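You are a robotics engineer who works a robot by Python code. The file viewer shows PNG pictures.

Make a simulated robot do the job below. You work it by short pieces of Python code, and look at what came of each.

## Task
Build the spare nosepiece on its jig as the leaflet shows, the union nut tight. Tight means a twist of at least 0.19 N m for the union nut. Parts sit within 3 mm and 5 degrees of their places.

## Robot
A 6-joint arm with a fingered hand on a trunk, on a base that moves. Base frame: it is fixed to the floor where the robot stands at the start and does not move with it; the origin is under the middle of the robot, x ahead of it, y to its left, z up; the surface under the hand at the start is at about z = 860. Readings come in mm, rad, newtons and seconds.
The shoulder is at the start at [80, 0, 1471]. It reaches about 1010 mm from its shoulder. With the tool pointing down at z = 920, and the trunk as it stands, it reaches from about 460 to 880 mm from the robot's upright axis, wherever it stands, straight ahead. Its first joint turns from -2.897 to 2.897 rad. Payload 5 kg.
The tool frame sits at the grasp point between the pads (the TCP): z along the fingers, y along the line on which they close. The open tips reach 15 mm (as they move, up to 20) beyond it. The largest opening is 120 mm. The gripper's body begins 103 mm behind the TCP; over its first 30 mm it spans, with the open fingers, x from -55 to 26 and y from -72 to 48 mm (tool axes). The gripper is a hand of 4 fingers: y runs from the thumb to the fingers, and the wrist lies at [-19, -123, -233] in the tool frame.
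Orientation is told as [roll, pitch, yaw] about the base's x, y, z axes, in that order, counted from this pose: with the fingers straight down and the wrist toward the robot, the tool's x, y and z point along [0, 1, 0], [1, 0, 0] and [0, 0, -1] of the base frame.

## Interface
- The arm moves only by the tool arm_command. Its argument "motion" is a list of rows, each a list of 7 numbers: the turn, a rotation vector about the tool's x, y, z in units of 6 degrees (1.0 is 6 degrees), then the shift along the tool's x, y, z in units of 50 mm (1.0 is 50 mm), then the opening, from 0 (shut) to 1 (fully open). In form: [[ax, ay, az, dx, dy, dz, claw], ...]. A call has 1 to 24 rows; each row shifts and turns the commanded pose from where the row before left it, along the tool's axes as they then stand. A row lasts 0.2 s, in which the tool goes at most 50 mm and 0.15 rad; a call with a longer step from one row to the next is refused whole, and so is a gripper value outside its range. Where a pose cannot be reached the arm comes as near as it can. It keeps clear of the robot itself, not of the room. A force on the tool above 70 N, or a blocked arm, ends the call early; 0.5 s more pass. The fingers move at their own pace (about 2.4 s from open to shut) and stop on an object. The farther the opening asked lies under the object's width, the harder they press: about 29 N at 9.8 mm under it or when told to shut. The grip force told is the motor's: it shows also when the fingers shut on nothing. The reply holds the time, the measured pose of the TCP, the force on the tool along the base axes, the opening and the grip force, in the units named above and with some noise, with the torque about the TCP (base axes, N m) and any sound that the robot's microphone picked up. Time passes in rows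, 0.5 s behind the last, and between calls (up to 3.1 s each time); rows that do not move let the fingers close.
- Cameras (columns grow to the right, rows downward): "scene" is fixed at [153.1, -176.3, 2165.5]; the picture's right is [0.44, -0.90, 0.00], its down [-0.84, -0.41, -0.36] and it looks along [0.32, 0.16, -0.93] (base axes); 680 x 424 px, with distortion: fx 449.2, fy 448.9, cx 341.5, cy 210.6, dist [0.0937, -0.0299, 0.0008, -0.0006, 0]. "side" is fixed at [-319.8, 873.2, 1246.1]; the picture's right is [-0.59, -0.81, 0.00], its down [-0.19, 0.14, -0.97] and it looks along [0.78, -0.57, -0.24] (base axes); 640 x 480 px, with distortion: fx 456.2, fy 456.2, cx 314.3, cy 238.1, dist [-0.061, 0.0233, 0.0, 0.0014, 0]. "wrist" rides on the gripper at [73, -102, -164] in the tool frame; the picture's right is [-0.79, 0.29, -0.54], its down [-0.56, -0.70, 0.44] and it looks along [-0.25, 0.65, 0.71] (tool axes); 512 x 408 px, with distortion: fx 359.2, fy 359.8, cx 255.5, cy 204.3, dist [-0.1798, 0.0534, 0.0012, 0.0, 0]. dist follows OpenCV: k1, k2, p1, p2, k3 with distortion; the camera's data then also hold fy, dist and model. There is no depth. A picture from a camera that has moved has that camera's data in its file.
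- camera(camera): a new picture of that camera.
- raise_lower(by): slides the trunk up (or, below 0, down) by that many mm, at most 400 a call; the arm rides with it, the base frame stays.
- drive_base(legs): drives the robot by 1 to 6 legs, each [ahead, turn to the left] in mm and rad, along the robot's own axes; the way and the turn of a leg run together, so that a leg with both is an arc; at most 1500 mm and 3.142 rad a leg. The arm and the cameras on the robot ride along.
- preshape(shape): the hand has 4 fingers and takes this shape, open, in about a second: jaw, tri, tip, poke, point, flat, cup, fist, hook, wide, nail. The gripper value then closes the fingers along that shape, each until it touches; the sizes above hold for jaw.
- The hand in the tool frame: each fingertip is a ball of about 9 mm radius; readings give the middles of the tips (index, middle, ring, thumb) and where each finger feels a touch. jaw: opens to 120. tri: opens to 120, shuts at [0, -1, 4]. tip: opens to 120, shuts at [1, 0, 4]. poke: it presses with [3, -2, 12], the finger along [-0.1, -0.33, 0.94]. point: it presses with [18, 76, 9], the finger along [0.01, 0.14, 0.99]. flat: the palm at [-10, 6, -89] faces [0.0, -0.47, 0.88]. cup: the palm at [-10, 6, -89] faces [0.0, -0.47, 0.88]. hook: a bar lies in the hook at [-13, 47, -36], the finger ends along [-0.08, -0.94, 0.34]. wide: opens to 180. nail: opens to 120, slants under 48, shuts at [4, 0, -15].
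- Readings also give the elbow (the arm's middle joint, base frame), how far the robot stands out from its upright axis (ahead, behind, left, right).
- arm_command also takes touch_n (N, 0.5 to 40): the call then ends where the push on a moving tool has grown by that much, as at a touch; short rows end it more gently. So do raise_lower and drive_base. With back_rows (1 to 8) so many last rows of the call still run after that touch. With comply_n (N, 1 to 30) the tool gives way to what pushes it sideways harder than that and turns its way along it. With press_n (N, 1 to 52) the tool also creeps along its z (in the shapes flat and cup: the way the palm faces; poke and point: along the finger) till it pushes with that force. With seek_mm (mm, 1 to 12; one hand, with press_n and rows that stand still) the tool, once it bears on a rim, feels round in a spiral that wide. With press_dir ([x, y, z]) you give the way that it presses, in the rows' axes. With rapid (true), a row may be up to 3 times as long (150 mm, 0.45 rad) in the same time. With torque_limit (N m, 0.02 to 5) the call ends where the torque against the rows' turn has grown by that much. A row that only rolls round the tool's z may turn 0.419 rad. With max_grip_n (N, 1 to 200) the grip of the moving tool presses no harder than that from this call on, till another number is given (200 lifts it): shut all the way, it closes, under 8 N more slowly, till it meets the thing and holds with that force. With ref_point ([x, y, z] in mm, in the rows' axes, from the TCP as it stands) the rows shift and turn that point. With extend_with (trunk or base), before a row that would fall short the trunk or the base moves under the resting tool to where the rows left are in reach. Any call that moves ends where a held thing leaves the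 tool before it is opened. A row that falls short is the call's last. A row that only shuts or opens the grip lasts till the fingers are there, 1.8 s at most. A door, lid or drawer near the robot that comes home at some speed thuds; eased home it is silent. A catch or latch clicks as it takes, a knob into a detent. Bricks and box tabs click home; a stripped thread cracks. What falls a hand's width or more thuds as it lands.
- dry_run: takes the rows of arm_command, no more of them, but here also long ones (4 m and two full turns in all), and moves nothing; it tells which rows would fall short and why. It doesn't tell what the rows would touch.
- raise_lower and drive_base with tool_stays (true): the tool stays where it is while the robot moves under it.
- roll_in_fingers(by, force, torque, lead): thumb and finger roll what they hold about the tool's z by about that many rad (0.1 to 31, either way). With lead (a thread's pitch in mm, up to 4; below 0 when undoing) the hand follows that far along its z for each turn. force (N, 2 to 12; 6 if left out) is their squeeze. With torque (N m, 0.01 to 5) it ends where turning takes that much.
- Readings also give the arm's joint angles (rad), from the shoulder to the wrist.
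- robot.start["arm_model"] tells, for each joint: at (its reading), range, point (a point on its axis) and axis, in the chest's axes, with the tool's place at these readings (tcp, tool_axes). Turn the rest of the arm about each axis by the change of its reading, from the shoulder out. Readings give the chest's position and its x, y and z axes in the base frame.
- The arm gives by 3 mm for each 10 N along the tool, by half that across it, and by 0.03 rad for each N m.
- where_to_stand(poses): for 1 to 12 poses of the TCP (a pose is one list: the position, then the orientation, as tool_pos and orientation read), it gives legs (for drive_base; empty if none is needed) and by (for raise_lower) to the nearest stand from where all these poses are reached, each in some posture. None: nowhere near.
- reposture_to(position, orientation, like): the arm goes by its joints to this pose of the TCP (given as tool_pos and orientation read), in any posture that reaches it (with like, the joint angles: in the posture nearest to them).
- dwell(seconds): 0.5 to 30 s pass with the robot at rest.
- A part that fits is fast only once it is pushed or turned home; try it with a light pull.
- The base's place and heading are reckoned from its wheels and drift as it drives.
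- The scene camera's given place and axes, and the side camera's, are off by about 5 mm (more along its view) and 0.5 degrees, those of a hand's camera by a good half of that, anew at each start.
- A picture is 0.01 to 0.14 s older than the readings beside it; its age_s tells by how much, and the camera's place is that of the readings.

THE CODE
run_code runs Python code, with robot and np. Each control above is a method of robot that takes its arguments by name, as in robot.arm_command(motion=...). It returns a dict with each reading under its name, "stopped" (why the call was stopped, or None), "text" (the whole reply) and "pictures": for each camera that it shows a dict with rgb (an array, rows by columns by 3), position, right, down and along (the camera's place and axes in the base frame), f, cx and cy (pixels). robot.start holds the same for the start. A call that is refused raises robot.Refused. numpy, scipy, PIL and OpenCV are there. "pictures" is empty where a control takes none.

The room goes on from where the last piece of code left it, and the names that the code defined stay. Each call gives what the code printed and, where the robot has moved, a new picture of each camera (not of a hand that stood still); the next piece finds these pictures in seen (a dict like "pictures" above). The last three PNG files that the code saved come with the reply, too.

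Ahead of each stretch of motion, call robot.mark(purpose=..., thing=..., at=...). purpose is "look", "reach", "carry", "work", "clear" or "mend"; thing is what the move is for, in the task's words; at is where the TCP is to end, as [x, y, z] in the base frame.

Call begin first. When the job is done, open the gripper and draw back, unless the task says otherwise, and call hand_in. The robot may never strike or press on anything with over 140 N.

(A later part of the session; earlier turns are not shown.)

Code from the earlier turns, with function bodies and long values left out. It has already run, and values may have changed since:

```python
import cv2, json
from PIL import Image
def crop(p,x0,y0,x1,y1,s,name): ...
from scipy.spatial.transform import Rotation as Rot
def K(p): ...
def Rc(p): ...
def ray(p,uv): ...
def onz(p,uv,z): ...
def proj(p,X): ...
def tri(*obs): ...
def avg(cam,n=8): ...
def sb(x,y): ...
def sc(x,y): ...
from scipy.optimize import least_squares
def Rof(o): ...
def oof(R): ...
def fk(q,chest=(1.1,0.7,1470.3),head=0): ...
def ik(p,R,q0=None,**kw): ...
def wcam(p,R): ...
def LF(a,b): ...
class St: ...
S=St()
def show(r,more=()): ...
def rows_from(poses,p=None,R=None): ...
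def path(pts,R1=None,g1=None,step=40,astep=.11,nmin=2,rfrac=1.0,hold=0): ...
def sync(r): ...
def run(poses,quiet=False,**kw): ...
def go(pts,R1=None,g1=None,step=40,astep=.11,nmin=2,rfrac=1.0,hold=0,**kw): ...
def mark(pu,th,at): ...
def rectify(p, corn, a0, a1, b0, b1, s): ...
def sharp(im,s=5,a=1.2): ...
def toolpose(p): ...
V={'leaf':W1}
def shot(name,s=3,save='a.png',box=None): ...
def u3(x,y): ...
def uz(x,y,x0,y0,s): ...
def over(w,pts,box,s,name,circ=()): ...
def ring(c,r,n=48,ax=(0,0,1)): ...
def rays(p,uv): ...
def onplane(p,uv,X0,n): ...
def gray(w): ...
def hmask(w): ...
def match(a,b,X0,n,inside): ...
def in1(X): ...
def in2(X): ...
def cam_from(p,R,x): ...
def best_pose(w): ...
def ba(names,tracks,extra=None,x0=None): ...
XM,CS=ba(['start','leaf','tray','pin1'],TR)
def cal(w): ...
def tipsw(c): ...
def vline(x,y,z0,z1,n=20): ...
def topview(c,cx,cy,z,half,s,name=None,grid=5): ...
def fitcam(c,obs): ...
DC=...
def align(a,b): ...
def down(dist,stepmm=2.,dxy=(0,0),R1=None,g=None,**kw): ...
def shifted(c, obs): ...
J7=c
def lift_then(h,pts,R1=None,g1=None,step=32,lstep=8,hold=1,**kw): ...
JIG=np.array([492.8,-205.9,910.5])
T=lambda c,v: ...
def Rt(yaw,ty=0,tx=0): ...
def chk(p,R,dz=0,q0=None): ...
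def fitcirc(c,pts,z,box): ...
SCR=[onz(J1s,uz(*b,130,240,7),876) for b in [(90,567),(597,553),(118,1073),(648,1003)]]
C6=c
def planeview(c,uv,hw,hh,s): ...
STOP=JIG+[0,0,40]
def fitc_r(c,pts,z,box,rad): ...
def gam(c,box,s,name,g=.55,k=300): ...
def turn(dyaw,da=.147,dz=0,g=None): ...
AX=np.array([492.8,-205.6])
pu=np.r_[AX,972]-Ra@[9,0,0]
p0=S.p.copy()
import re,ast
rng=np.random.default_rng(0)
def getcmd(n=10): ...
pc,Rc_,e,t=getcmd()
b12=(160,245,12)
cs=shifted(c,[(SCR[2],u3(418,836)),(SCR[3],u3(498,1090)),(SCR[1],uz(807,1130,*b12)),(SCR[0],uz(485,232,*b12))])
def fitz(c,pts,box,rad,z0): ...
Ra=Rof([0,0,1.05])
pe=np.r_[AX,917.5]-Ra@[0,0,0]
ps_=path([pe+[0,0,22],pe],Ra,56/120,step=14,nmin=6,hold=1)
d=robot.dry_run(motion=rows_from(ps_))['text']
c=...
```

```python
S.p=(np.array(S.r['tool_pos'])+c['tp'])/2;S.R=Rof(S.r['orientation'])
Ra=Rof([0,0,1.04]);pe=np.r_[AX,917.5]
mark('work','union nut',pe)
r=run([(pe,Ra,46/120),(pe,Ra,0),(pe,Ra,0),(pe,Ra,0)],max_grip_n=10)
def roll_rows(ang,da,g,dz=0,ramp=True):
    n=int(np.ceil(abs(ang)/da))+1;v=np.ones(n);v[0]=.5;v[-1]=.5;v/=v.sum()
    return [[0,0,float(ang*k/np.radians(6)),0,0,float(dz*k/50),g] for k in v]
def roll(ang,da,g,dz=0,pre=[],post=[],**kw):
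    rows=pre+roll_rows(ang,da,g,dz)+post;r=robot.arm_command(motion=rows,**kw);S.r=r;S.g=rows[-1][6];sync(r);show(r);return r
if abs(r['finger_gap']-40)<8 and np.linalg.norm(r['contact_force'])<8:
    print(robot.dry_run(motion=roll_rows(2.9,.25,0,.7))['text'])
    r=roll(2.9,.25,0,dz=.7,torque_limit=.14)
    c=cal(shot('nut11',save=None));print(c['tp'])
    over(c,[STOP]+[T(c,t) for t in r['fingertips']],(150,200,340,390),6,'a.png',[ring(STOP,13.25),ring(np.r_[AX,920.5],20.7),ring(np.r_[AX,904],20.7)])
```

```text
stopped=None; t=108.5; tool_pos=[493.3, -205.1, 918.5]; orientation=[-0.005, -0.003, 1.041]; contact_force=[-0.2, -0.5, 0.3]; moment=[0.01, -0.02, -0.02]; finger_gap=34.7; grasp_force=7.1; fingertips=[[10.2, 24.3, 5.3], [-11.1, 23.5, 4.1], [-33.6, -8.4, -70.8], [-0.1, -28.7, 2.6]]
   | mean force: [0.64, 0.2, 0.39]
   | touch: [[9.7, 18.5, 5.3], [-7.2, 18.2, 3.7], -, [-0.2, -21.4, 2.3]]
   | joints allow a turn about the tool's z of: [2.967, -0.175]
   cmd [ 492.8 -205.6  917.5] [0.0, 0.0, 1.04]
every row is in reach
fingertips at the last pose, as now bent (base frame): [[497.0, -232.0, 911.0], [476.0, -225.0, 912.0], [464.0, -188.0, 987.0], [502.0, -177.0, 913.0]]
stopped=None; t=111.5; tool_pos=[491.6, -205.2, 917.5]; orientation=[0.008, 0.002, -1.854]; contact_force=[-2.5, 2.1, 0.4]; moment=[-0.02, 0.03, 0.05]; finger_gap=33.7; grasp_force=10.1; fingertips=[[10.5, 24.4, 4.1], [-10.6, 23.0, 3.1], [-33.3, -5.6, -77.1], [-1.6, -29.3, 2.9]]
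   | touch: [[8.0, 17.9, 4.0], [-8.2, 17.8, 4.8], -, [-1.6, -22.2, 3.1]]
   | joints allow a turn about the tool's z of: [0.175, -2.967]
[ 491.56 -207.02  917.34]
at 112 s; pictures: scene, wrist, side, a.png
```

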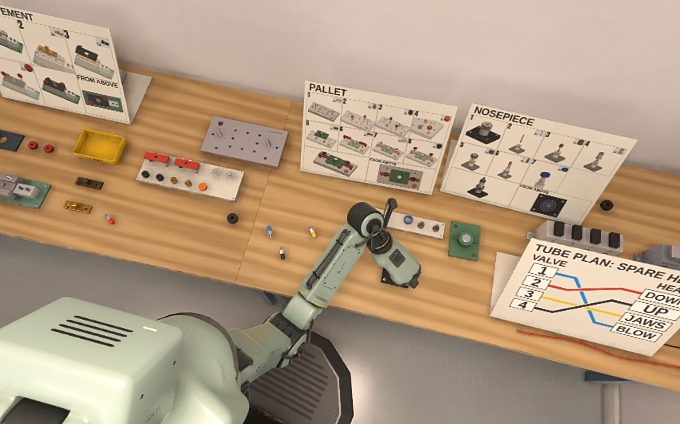

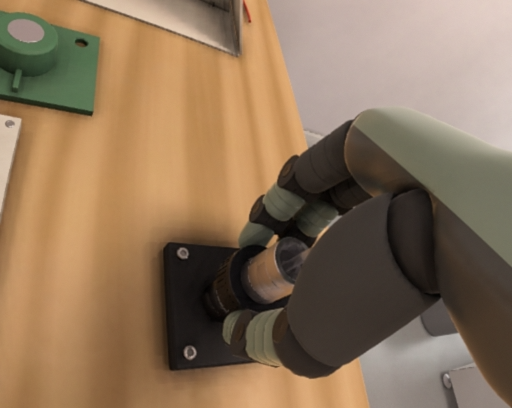

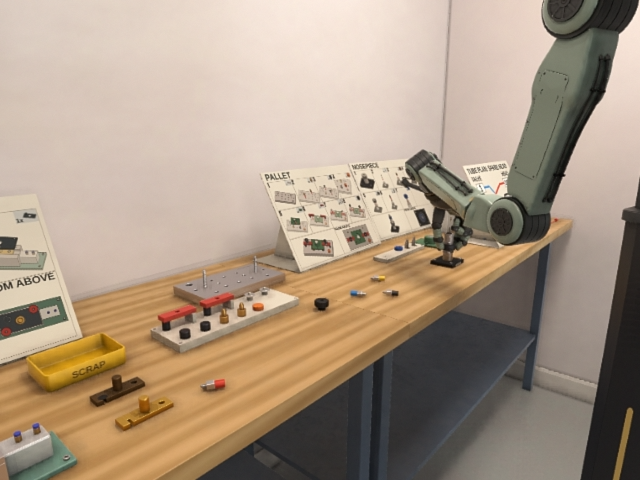

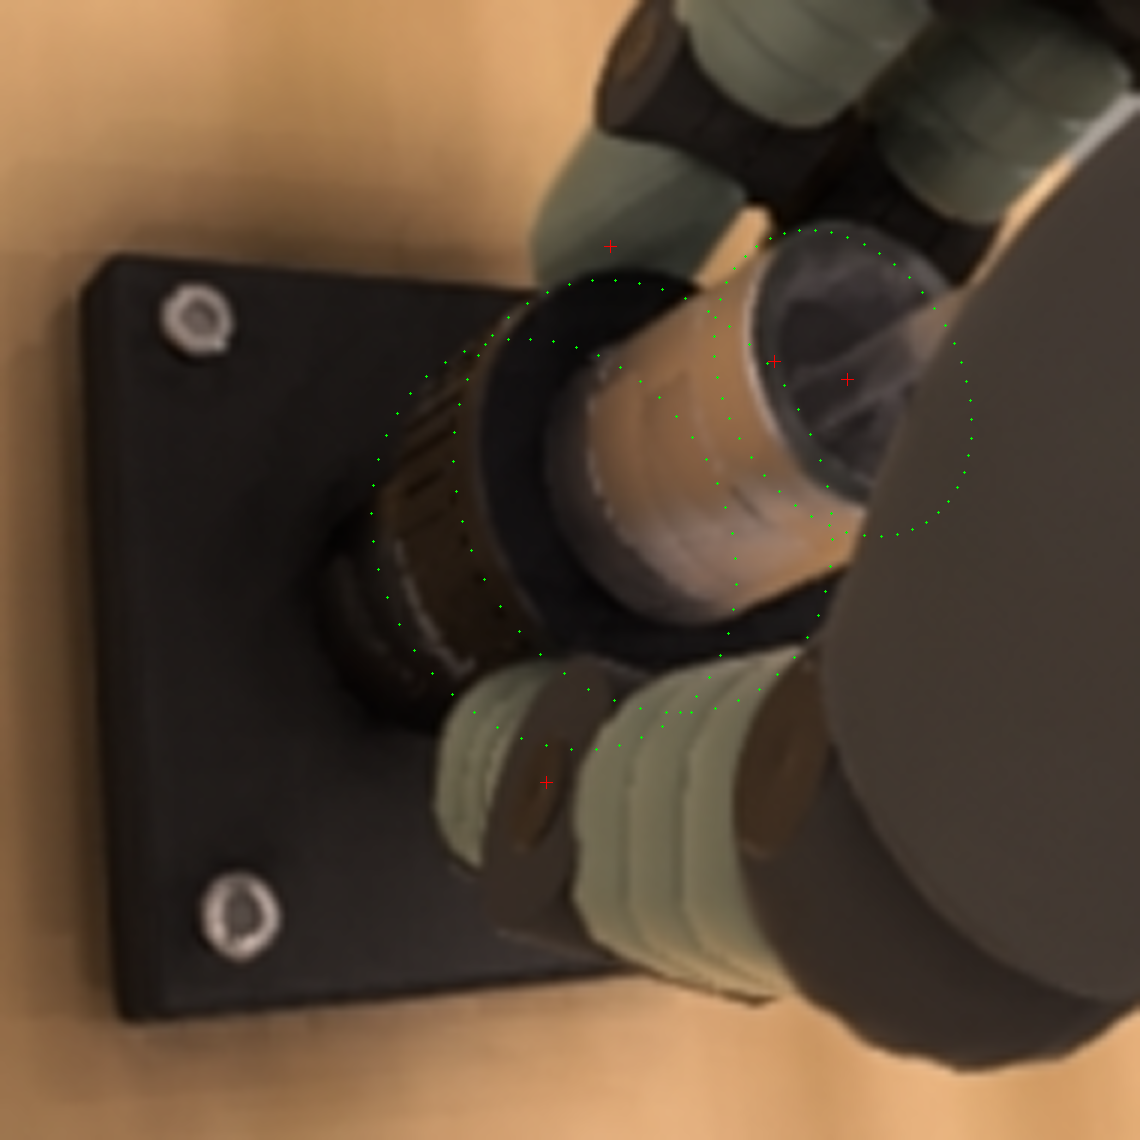

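```python
go_=47/120
mark('work','union nut',[492.8,-205.6,917])
r=roll(-2.9,.4,go_,pre=[[0,0,0,0,0,0,go_]],post=[[0,0,0,0,0,0,go_]])
c=cal(shot('nut12',save=None));print(c['tp'])
def nutz(c,name=None):
    # fit camera shift on the screws, then scan the nut's and sleeve's top edges
    g=cv2.GaussianBlur(gray(c).astype(np.float32),(0,0),.6);obs=[]
    for X in SCR:
        u=proj(c,X)
        if not(10<u[0]<500 and 10<u[1]<398): continue
        for it in range(3):
            x0,y0=int(round(u[0])),int(round(u[1]));pt=g[y0-9:y0+10,x0-9:x0+10];m=cv2.morphologyEx((pt>75).astype(np.uint8),cv2.MORPH_CLOSE,np.ones((5,5)))
            if m.sum()==0: break
            yy,xx=np.nonzero(m);u=np.array([x0-9+xx.mean(),y0-9+yy.mean()])
        if 90<m.sum()<170 and m[0].sum()+m[-1].sum()+m[:,0].sum()+m[:,-1].sum()==0: obs.append((X,u))
    return shifted(c,obs) if obs else c
A_=nutz(cal(V['nut10']));B_=nutz(c)
ims=[]
for cc in (A_,B_):
    h=AX-cc['position'][:2];h/=np.linalg.norm(h);pp=np.array([-h[1],h[0]])
    a,z=np.meshgrid(np.arange(-1.2,1.2,.004),np.arange(935,895,-.04))
    X=np.c_[AX+20.7*(-np.cos(a.ravel())[:,None]*h+np.sin(a.ravel())[:,None]*pp),z.ravel()]
    m=proj(cc,X).reshape(a.shape+(2,)).astype(np.float32);im=cv2.remap(np.ascontiguousarray(cc['rgb']),m[...,0],m[...,1],cv2.INTER_CUBIC)
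    im=np.clip((im/255.)**.55*330,0,255).astype(np.uint8)
    for zz in range(900,935,5): cv2.line(im,(0,int((935-zz)*25)),(40,int((935-zz)*25)),(0,255,0),1);cv2.putText(im,str(zz),(42,int((935-zz)*25)+4),0,.5,(0,255,0))
    ims.append(im)
Image.fromarray(np.hstack(ims)).save('a.png')
```

```text
stopped=None; t=115.4; tool_pos=[493.8, -204.2, 916.7]; orientation=[-0.009, -0.006, 1.047]; contact_force=[-0.2, -0.4, 0.4]; moment=[-0.02, -0.01, 0.0]; finger_gap=47.4; grasp_force=0.1; fingertips=[[11.4, 31.7, 3.1], [-10.9, 31.8, 5.1], [-32.6, -7.8, -66.0], [0.6, -33.9, 3.4]]
   | joints allow a turn about the tool's z of: [2.967, -0.175]
[ 494.4  -205.32  915.98]
shift [-1.1   0.02 -0.45] [-0.1  0. ]
at 115 s; pictures: scene, wrist, side, a.png
```

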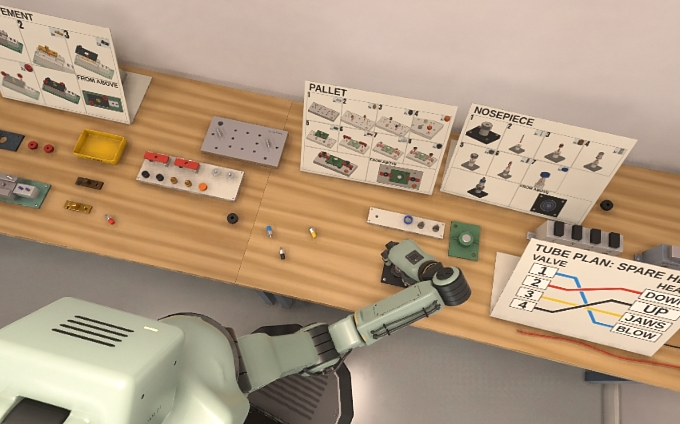

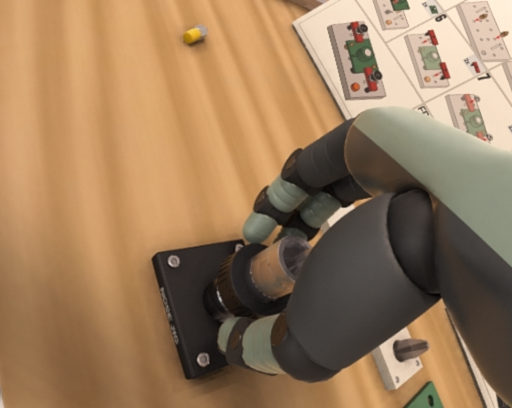

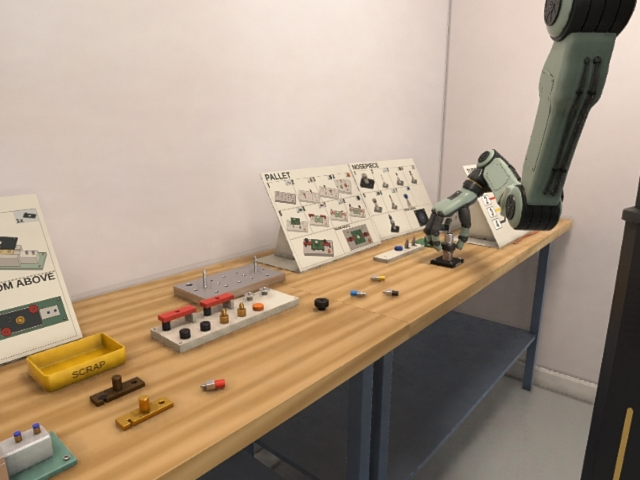

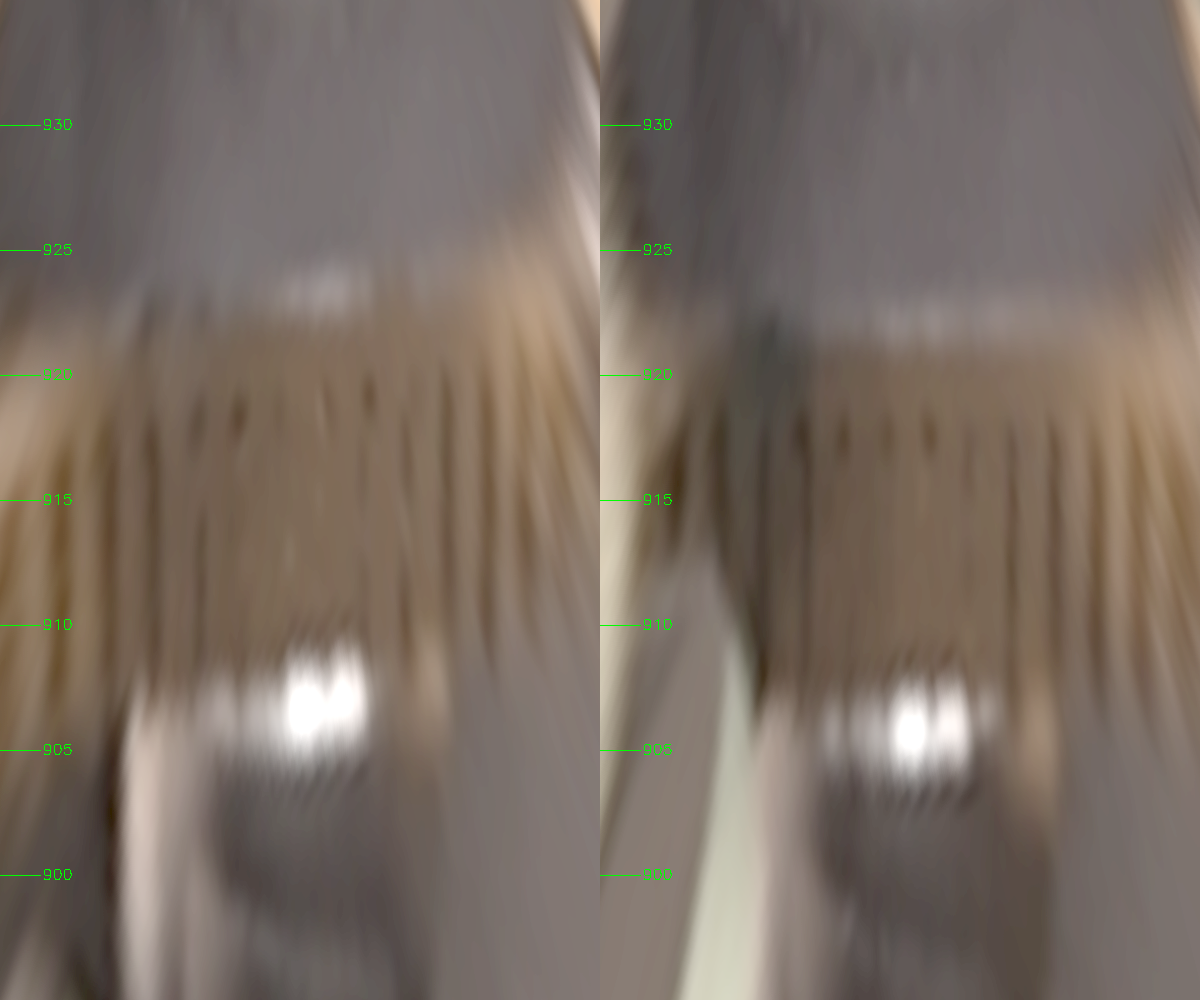

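```python
mark('work','union nut',[492.8,-205.6,917])
r=robot.arm_command(motion=[[0,0,0,0,0,0,0]]*3);S.r=r;S.g=0;show(r)
r=robot.arm_command(motion=[[0,0,0,0,0,-1/50,0]]*2+[[0,0,0,0,0,0,0]]*3);S.r=r;sync(r);show(r)
c=cal(shot('nut13',save=None));print(c['tp'])
def unwrap(cs_,name='a.png'):
    ims=[]
    for cc in cs_:
        h=AX-cc['position'][:2];h/=np.linalg.norm(h);pp=np.array([-h[1],h[0]])
        a,z=np.meshgrid(np.arange(-.9,.9,.006),np.arange(935,890,-.04))
        X=np.c_[AX+20.7*(-np.cos(a.ravel())[:,None]*h+np.sin(a.ravel())[:,None]*pp),z.ravel()]
        m=proj(cc,X).reshape(a.shape+(2,)).astype(np.float32);im=cv2.remap(np.ascontiguousarray(cc['rgb']),m[...,0],m[...,1],cv2.INTER_CUBIC)
        im=np.clip((im/255.)**.55*330,0,255).astype(np.uint8)
        for zz in range(895,935,5): cv2.line(im,(0,int((935-zz)*25)),(20,int((935-zz)*25)),(0,255,0),1);cv2.putText(im,str(zz),(22,int((935-zz)*25)+4),0,.5,(0,255,0))
        ims.append(im)
    Image.fromarray(np.hstack(ims)).save(name)
def nutz(c):
    g=cv2.GaussianBlur(gray(c).astype(np.float32),(0,0),.6);obs=[]
    for X in SCR:
        u=proj(c,X)
        if not(14<u[0]<496 and 14<u[1]<394): continue
        x0,y0=int(round(u[0])),int(round(u[1]));pt=g[y0-13:y0+14,x0-13:x0+14]
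        n,lab,stt,cen=cv2.connectedComponentsWithStats((pt>70).astype(np.uint8))
        for i in range(1,n):
            x,y,w_,h_,a=stt[i]
            if x>0 and y>0 and x+w_<27 and y+h_<27 and 8<=w_<=16 and 8<=h_<=16 and abs(w_-h_)<=3:
                cn=cv2.findContours((lab==i).astype(np.uint8),0,1)[0][0];m=cv2.moments(cv2.convexHull(cn))
                obs.append((X,np.array([x0-13+m['m10']/m['m00'],y0-13+m['m01']/m['m00']])))
    return shifted(c,obs) if obs else c
unwrap([nutz(cal(V[k])) for k in ('nut6','nut8','nut10','nut12','nut13')])
```

```text
stopped=None; t=117.3; tool_pos=[493.8, -204.7, 916.4]; orientation=[-0.004, -0.005, 1.046]; contact_force=[-0.2, -0.5, -0.7]; moment=[-0.02, 0.02, 0.03]; finger_gap=33.8; grasp_force=9.6; fingertips=[[10.8, 25.2, 4.7], [-10.9, 25.0, 4.9], [-33.5, -6.5, -74.9], [-0.3, -28.5, 3.8]]
   | mean force: [-0.08, -0.26, 0.03]
   | touch: [[10.4, 19.0, 5.6], [-9.1, 18.3, 5.6], -, [0.8, -20.5, 4.3]]
   | joints allow a turn about the tool's z of: [2.967, -0.175]
stopped=None; t=118.4; tool_pos=[493.8, -204.5, 917.1]; orientation=[-0.007, -0.005, 1.043]; contact_force=[1.4, -1.0, -4.4]; moment=[-0.03, 0.0, 0.03]; finger_gap=33.0; grasp_force=10.0; fingertips=[[10.8, 25.2, 4.7], [-10.9, 25.0, 4.9], [-33.3, -5.4, -76.9], [-0.3, -28.5, 3.8]]
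   | mean force: [-0.35, -1.03, -4.38]
   | touch: [[10.0, 18.7, 4.7], [-8.6, 18.1, 5.7], -, [0.9, -20.8, 4.0]]
   | joints allow a turn about the tool's z of: [2.967, -0.175]
[ 493.32 -205.63  917.49]
shift [ 0.76 -0.4  -0.03] [ 0.   0.2  0.  -0.2]
shift [ 0.07 -0.09 -0.36] [-0.1  0.2  0.1 -0.2]
shift [ 0.14  1.07 -0.82] [-0.2  0.4  0.2 -0.4]
shift [-0.44 -0.06 -0.89] [ 1.   1.  -0.7 -0.3 -0.2 -0.6]
shift [-0.24  0.2  -0.77] [-0.1  0.2  0.  -0.2]
at 118 s; pictures: scene, wrist, side, a.png
```

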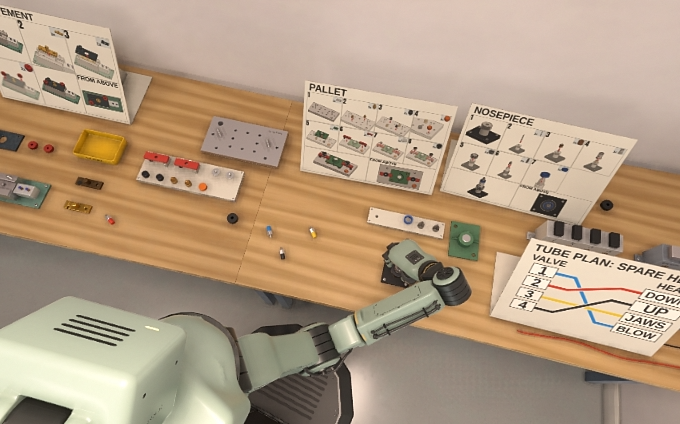

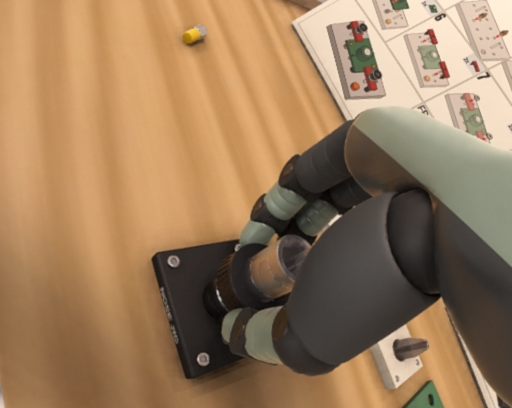

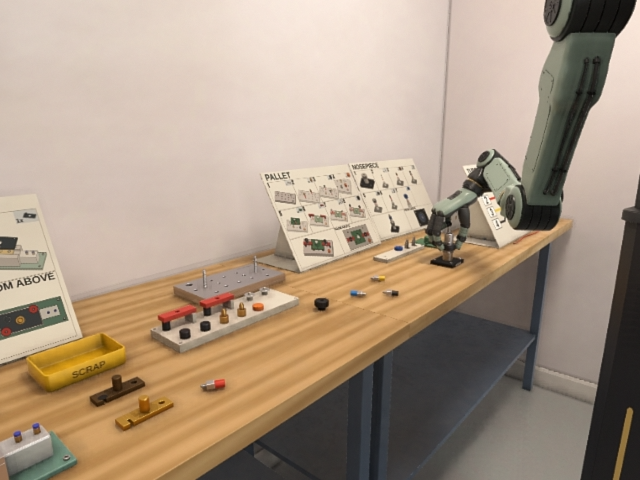

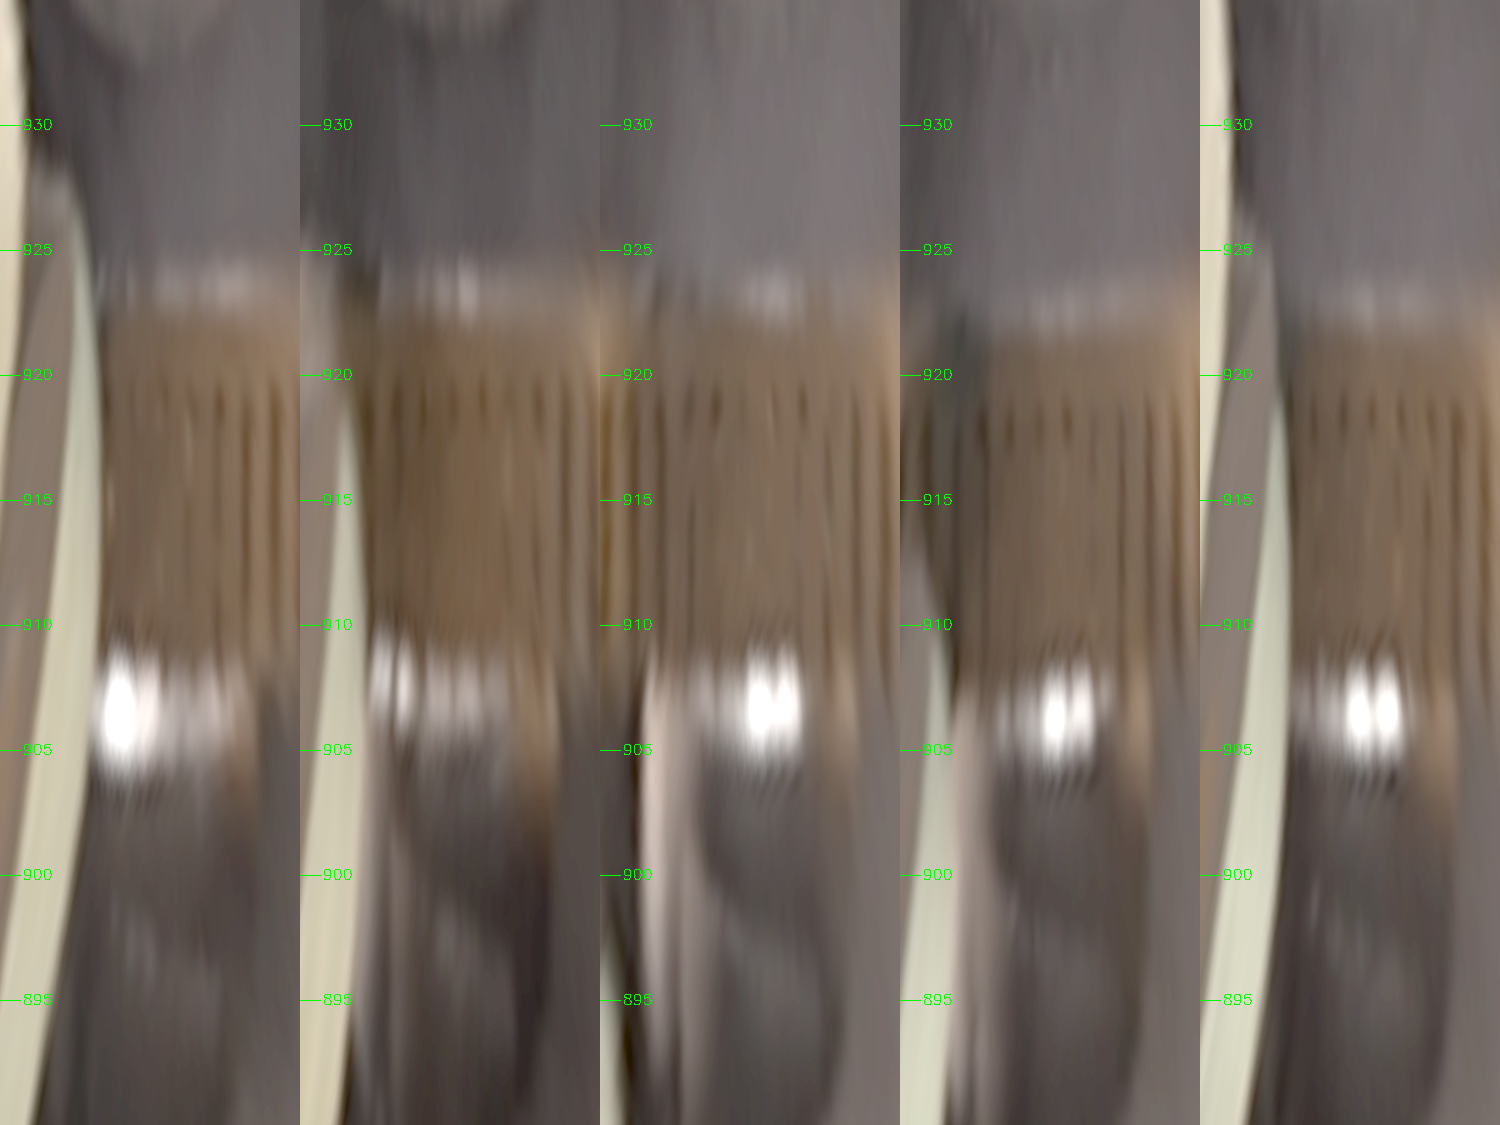

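```python
def nuttop(cc):
    h=AX-cc['position'][:2];h/=np.linalg.norm(h);pp=np.array([-h[1],h[0]])
    zs=np.arange(928,912,-.05);a,z=np.meshgrid(np.arange(-.1,.5,.02),zs)
    X=np.c_[AX+20.7*(-np.cos(a.ravel())[:,None]*h+np.sin(a.ravel())[:,None]*pp),z.ravel()]
    m=proj(cc,X).reshape(a.shape+(2,)).astype(np.float32);im=cv2.remap(np.ascontiguousarray(cc['rgb']).astype(np.float32),m[...,0],m[...,1],cv2.INTER_CUBIC).mean(1)
    b=im[:,2];return round(float(zs[np.argmin(np.gradient(cv2.GaussianBlur(b[:,None],(1,0),0,sigmaY=8)[:,0]))]),2)
print([nuttop(nutz(cal(V[k]))) for k in ('nut10','nut12','nut13')])
NS=[0]
def stroke(pre=[],dz=.5,lim=.14):
    r=roll(2.9,.3,0,dz=dz,pre=pre,torque_limit=lim)
    if r['stopped'] or abs(r['moment'][2])>.13 or np.linalg.norm(r['contact_force'])>10: return r,True
    r=roll(-2.9,.4,go_,pre=[[0,0,0,0,0,0,go_]],post=[[0,0,0,0,0,0,0]]*2)
    NS[0]+=1;c=cal(shot(f'ns{NS[0]}',save=None));print('nut top',nuttop(nutz(c)))
    return r,bool(r['stopped'])
mark('work','union nut',[492.8,-205.6,915])
r,stop=stroke(pre=[[0,0,0,0,0,2/50,0]])
if not stop: r,stop=stroke()
unwrap([nutz(cal(V[k])) for k in ['nut13']+[f'ns{i}' for i in range(1,NS[0]+1)]])
```

```text
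shift [ 0.14  1.07 -0.82] [-0.2  0.4  0.2 -0.4]
shift [-0.44 -0.06 -0.89] [ 1.   1.  -0.7 -0.3 -0.2 -0.6]
shift [-0.24  0.2  -0.77] [-0.1  0.2  0.  -0.2]
[922.35, 921.75, 921.9]
stopped=None; t=121.3; tool_pos=[493.0, -204.9, 915.1]; orientation=[0.005, -0.004, -1.857]; contact_force=[-4.2, 2.5, 3.3]; moment=[-0.02, 0.07, 0.04]; finger_gap=33.3; grasp_force=10.1; fingertips=[[11.0, 24.8, 5.2], [-12.0, 24.5, 5.6], [-33.3, -5.4, -76.9], [-0.3, -28.5, 3.8]]
   | touch: [[9.1, 19.8, 5.3], [-10.5, 18.1, 5.5], -, [0.7, -21.6, 4.2]]
   | joints allow a turn about the tool's z of: [0.175, -2.967]
stopped=None; t=127.7; tool_pos=[493.2, -204.8, 915.4]; orientation=[-0.001, -0.005, 1.039]; contact_force=[0.1, -0.6, -0.2]; moment=[0.01, 0.03, 0.02]; finger_gap=31.2; grasp_force=9.9; fingertips=[[12.3, 25.2, 4.9], [-12.0, 24.8, 3.8], [-32.8, -7.1, -74.4], [-0.3, -28.5, 3.8]]
   | mean force: [-0.43, -0.48, 0.02]
   | touch: [[9.0, 18.0, 5.4], [-8.0, 18.0, 5.2], -, [-0.8, -20.2, 4.8]]
   | joints allow a turn about the tool's z of: [2.967, -0.175]
shift [ 1.05 -0.31 -0.72] [ 0.   0.4  0.  -0.3]
nut top 920.95
stopped=None; t=130.5; tool_pos=[492.9, -205.1, 915.0]; orientation=[0.005, -0.003, -1.859]; contact_force=[-1.6, 2.0, 0.0]; moment=[0.05, 0.01, 0.01]; finger_gap=31.0; grasp_force=9.6; fingertips=[[12.1, 23.0, 5.4], [-10.3, 23.6, 5.2], [-32.8, -4.9, -77.2], [-1.7, -28.5, 3.7]]
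   | touch: [[9.1, 17.9, 5.5], [-7.7, 19.3, 4.1], -, [-0.9, -20.7, 4.6]]
   | joints allow a turn about the tool's z of: [0.175, -2.967]
stopped=None; t=135.4; tool_pos=[493.1, -205.6, 914.4]; orientation=[-0.005, 0.0, 1.041]; contact_force=[-1.1, -0.5, 0.1]; moment=[0.01, -0.02, 0.0]; finger_gap=34.8; grasp_force=6.9; fingertips=[[10.9, 26.0, 5.4], [-11.0, 25.6, 5.3], [-32.6, -7.8, -70.4], [0.5, -27.1, 2.7]]
   | mean force: [0.33, 0.41, -0.08]
   | touch: [[8.9, 19.1, 4.3], [-8.9, 19.0, 4.1], -, [1.3, -20.9, 2.7]]
   | joints allow a turn about the tool's z of: [2.967, -0.175]
shift [-0.8  -0.03 -0.5 ] [-0.1  0.1 -0.  -0. ]
nut top 920.1
shift [-0.24  0.2  -0.77] [-0.1  0.2  0.  -0.2]
shift [ 1.05 -0.31 -0.72] [ 0.   0.4  0.  -0.3]
shift [-0.8  -0.03 -0.5 ] [-0.1  0.1 -0.  -0. ]
at 135 s; pictures: scene, wrist, side, a.png
```

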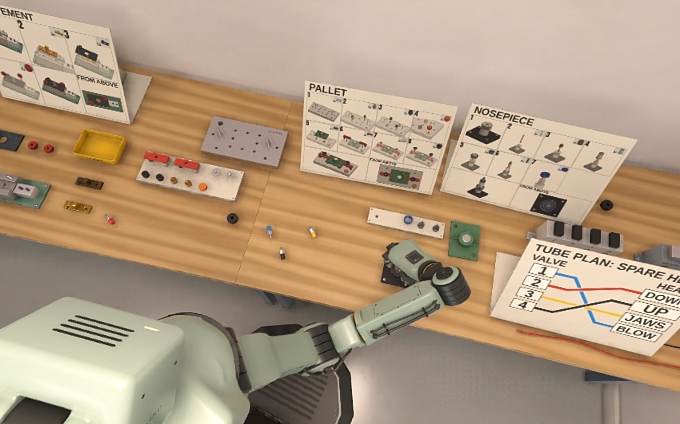

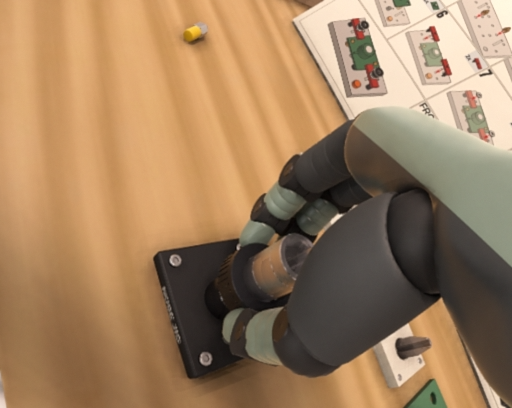

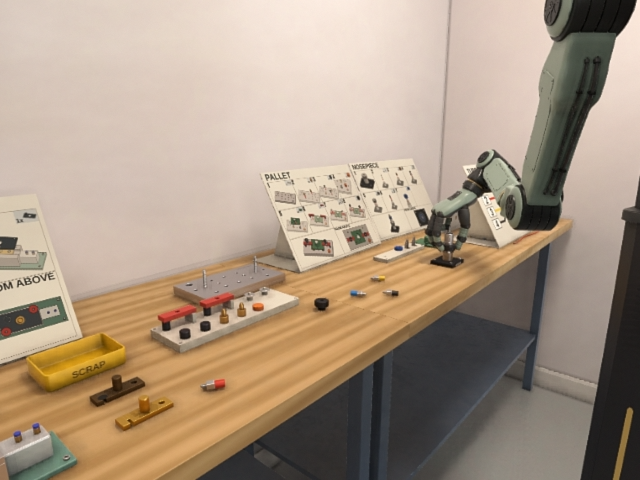

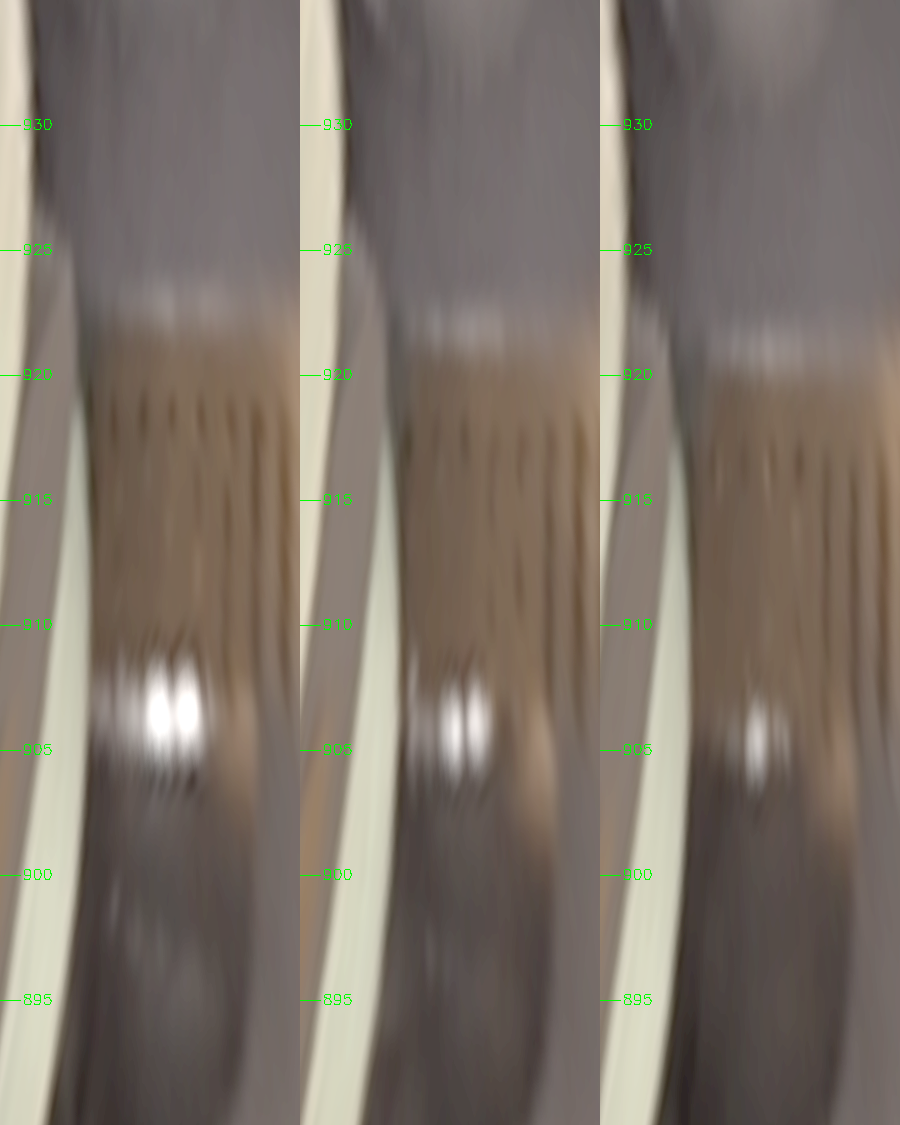

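```python
def stroke(pre=[],dz=.8,lim=.14):
    r=roll(2.9,.2,0,dz=dz,pre=pre,torque_limit=lim)
    if r['stopped'] or abs(r['moment'][2])>.13 or np.linalg.norm(r['contact_force'])>10: return r,True
    r=roll(-2.9,.4,go_,pre=[[0,0,0,0,0,0,go_]],post=[[0,0,0,0,0,0,0]]*2)
    NS[0]+=1;c=cal(shot(f'ns{NS[0]}',save=None));print('nut top',nuttop(nutz(c)))
    return r,bool(r['stopped'])
mark('work','union nut',[492.8,-205.6,913])
for i in range(3):
    r,stop=stroke()
    if stop: break
```

```text
stopped=None; t=139.1; tool_pos=[492.5, -205.6, 914.8]; orientation=[0.011, 0.0, -1.861]; contact_force=[-3.1, 0.7, 0.9]; moment=[0.0, 0.02, 0.04]; finger_gap=33.5; grasp_force=9.8; fingertips=[[10.6, 25.4, 4.4], [-12.5, 23.9, 3.4], [-33.3, -5.1, -78.6], [-0.8, -28.7, 4.9]]
   | touch: [[9.7, 17.5, 4.9], [-10.1, 17.8, 4.4], -, [0.2, -20.3, 2.0]]
   | joints allow a turn about the tool's z of: [0.175, -2.967]
stopped=None; t=144.0; tool_pos=[492.5, -206.0, 913.4]; orientation=[-0.007, -0.004, 1.041]; contact_force=[-0.5, -0.3, 0.0]; moment=[-0.01, -0.01, 0.0]; finger_gap=35.2; grasp_force=6.6; fingertips=[[11.3, 26.3, 4.6], [-10.9, 24.2, 3.4], [-33.1, -8.4, -69.3], [0.4, -27.5, 3.0]]
   | mean force: [-0.38, 0.1, 0.09]
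   | touch: [[8.1, 19.5, 6.0], [-6.8, 19.2, 4.0], -, [-1.3, -19.9, 3.2]]
   | joints allow a turn about the tool's z of: [2.967, -0.175]
shift [ 0.15  0.76 -0.84] [-0.2  0.4  0.2 -0.4]
nut top 919.75
stopped=None; t=147.6; tool_pos=[492.7, -203.5, 913.0]; orientation=[0.012, 0.004, -1.859]; contact_force=[-4.2, 1.5, 0.7]; moment=[0.02, 0.02, 0.05]; finger_gap=32.6; grasp_force=9.7; fingertips=[[11.3, 24.9, 4.7], [-10.9, 24.2, 3.4], [-33.4, -5.2, -77.9], [-0.7, -28.1, 4.5]]
   | touch: [[7.8, 18.5, 5.5], [-8.4, 19.1, 3.8], -, [-0.7, -19.6, 3.9]]
   | joints allow a turn about the tool's z of: [0.175, -2.967]
stopped=None; t=153.4; tool_pos=[493.3, -205.4, 911.0]; orientation=[-0.003, -0.004, 1.036]; contact_force=[0.3, -1.2, 1.2]; moment=[-0.02, 0.02, -0.01]; finger_gap=33.2; grasp_force=7.6; fingertips=[[12.1, 25.5, 4.9], [-10.2, 25.3, 4.1], [-32.9, -8.5, -70.6], [-0.1, -28.3, 3.7]]
   | mean force: [-0.03, 0.5, 0.17]
   | touch: [[9.6, 18.9, 4.6], [-9.1, 18.8, 4.4], -, [1.5, -21.0, 3.8]]
   | joints allow a turn about the tool's z of: [2.967, -0.175]
shift [ 0.19  0.75 -0.51] [-0.3  0.3  0.2 -0.3]
nut top 919.15
stopped=stopped in row 15: the torque grew by the amount asked; the commanded pose is now the measured one; t=156.9; tool_pos=[492.3, -204.0, 910.1]; orientation=[0.014, 0.002, -1.494]; contact_force=[-3.1, 1.0, 1.2]; moment=[-0.02, -0.02, 0.12]; finger_gap=32.6; grasp_force=9.9; fingertips=[[11.9, 25.4, 4.9], [-11.8, 25.1, 4.3], [-32.8, -4.5, -78.2], [-0.1, -27.3, 4.3]]
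   | touch: [[8.2, 19.6, 4.4], [-8.6, 19.0, 4.2], -, [1.5, -20.0, 2.6]]
   | joints allow a turn about the tool's z of: [0.524, -2.618]
   | stopped in row 15: the torque grew by the amount asked; the commanded pose is now the measured one
at 157 s; pictures: scene, wrist, side
```

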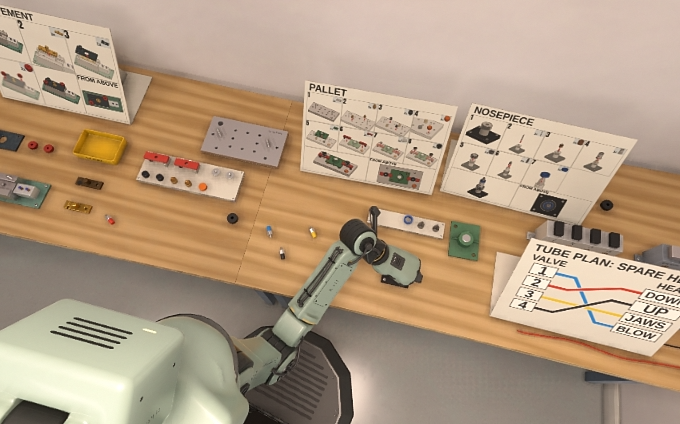

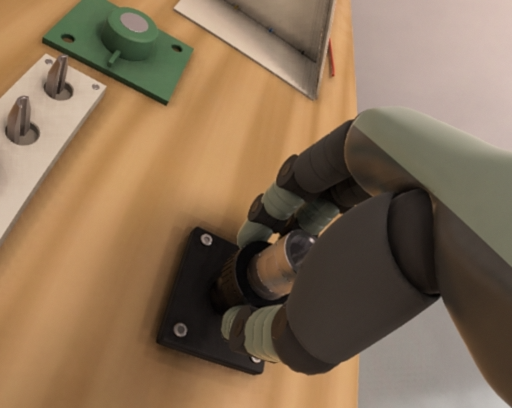

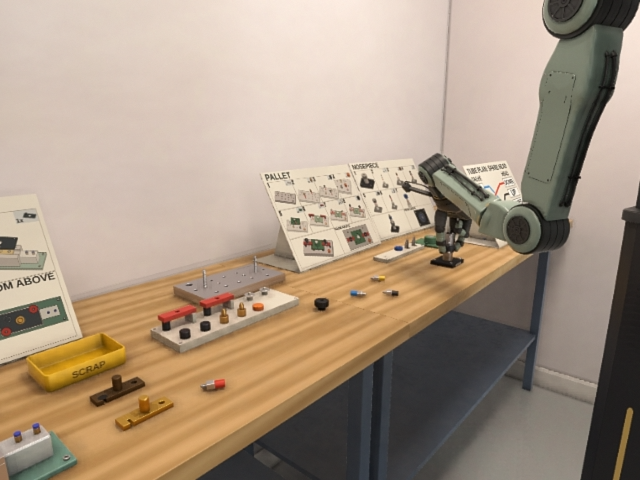

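```python
mark('work','union nut',S.p)
rows=[[0,0,0,0,0,0,0]]+[[0,0,float(.03/np.radians(6)),0,0,0,0]]*15
r=robot.arm_command(motion=rows,torque_limit=.16,max_grip_n=20);S.r=r;sync(r);show(r)
```

```text
stopped=stopped in row 6: the torque grew by the amount asked; the commanded pose is now the measured one; t=158.6; tool_pos=[493.7, -203.2, 910.9]; orientation=[0.016, 0.001, -1.594]; contact_force=[-0.4, -0.4, 0.3]; moment=[-0.01, 0.0, 0.35]; finger_gap=31.2; grasp_force=20.2; fingertips=[[13.1, 22.8, 4.7], [-11.8, 26.2, 4.1], [-34.5, -4.5, -77.3], [-1.9, -27.0, 3.3]]
   | touch: [[9.2, 18.7, 4.3], [-10.2, 18.3, 3.8], -, [-0.6, -19.5, 2.8]]
   | joints allow a turn about the tool's z of: [0.349, -2.793]
   | stopped in row 6: the torque grew by the amount asked; the commanded pose is now the measured one
at 159 s; pictures: scene, wrist, side
```

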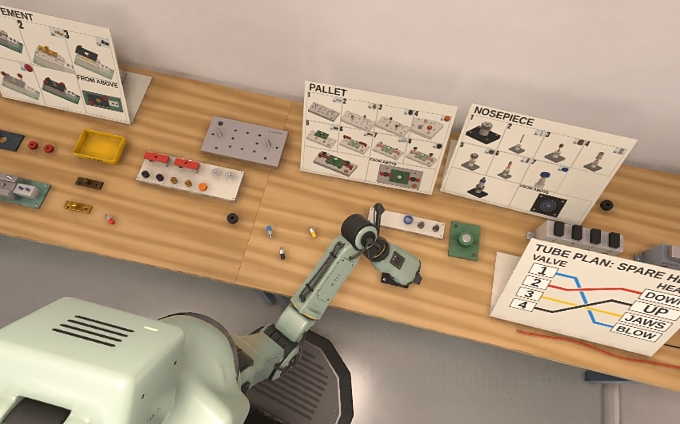

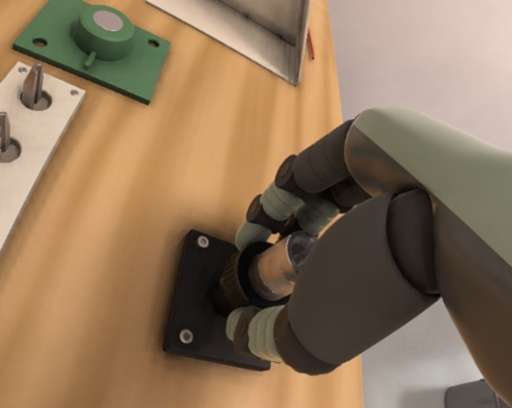

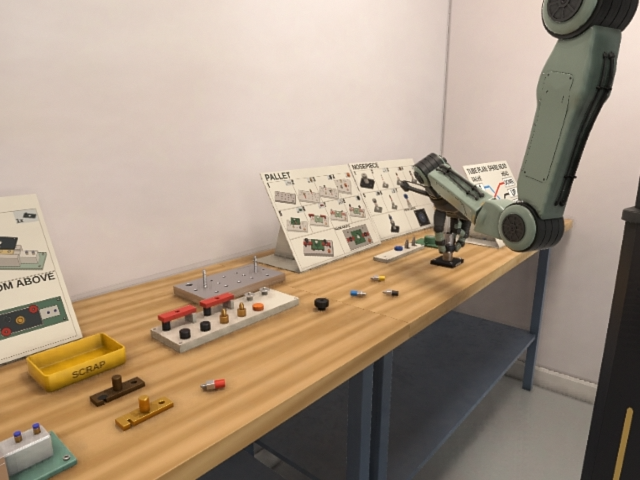

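```python
cN=nutz(cal(shot('tight',save=None)))
CT=CS['tray'];c6=nutz(C6);c7=nutz(J7)
views=[('tray',CT),('jig7',c7),('sl6',c6),('tight',cN)]
print('j1 hole',*tri((CT,uz(1065,447,0,230,6)),(c7,uz(335,500,205,150,16))))
def jawview(cc,P,half=22,s=14,name=None,lines=None,g=.7):
    u=proj(cc,P);x0,y0=int(round(u[0]))-half,int(round(u[1]))-half
    M_=np.array([[1/s,0,x0+.5/s-.5],[0,1/s,y0+.5/s-.5]])
    im=cv2.warpAffine(np.ascontiguousarray(cc['rgb']),M_,(2*half*s,2*half*s),flags=cv2.INTER_CUBIC|cv2.WARP_INVERSE_MAP)
    im=np.clip((im/255.)**g*280,0,255).astype(np.uint8)
    for L in (lines or []):
        q=((np.atleast_2d(proj(cc,L))-[x0,y0]+.5)*s-.5)
        for p_ in q: cv2.circle(im,(int(round(p_[0])),int(round(p_[1]))),1,(0,255,0),-1)
    return im,(x0,y0,s)
ims=[jawview(cc,(661,-214,885),24,10) for k,cc in views[:3]];print([i[1] for i in ims])
ims2=[jawview(cc,(671,-257,885),24,10) for k,cc in (views[3],views[1],views[2])];print([i[1] for i in ims2])
Image.fromarray(np.vstack([np.hstack([i[0] for i in ims]),np.hstack([i[0] for i in ims2])])).save('a.png')
crop(cN,0,55,70,170,10,'b.png')
```

```text
shift [ 0.92 -0.4  -0.58] [ 0.3 -0.1 -0.4  0.1]
shift [1.09 0.61 0.09] [-0.2  0.2  0.1 -0.3]
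shift [ 1.37  0.03 -0.66] [-0.   0.2  0.3 -0.2 -0.4 -0.1]
j1 hole [ 659.75 -214.09  870.9 ] [0.2, 0.2]
[(160, 274, 10), (208, 149, 10), (164, 144, 10)]
[(10, 59, 10), (242, 156, 10), (202, 129, 10)]
at 159 s; pictures: a.png, b.png
```

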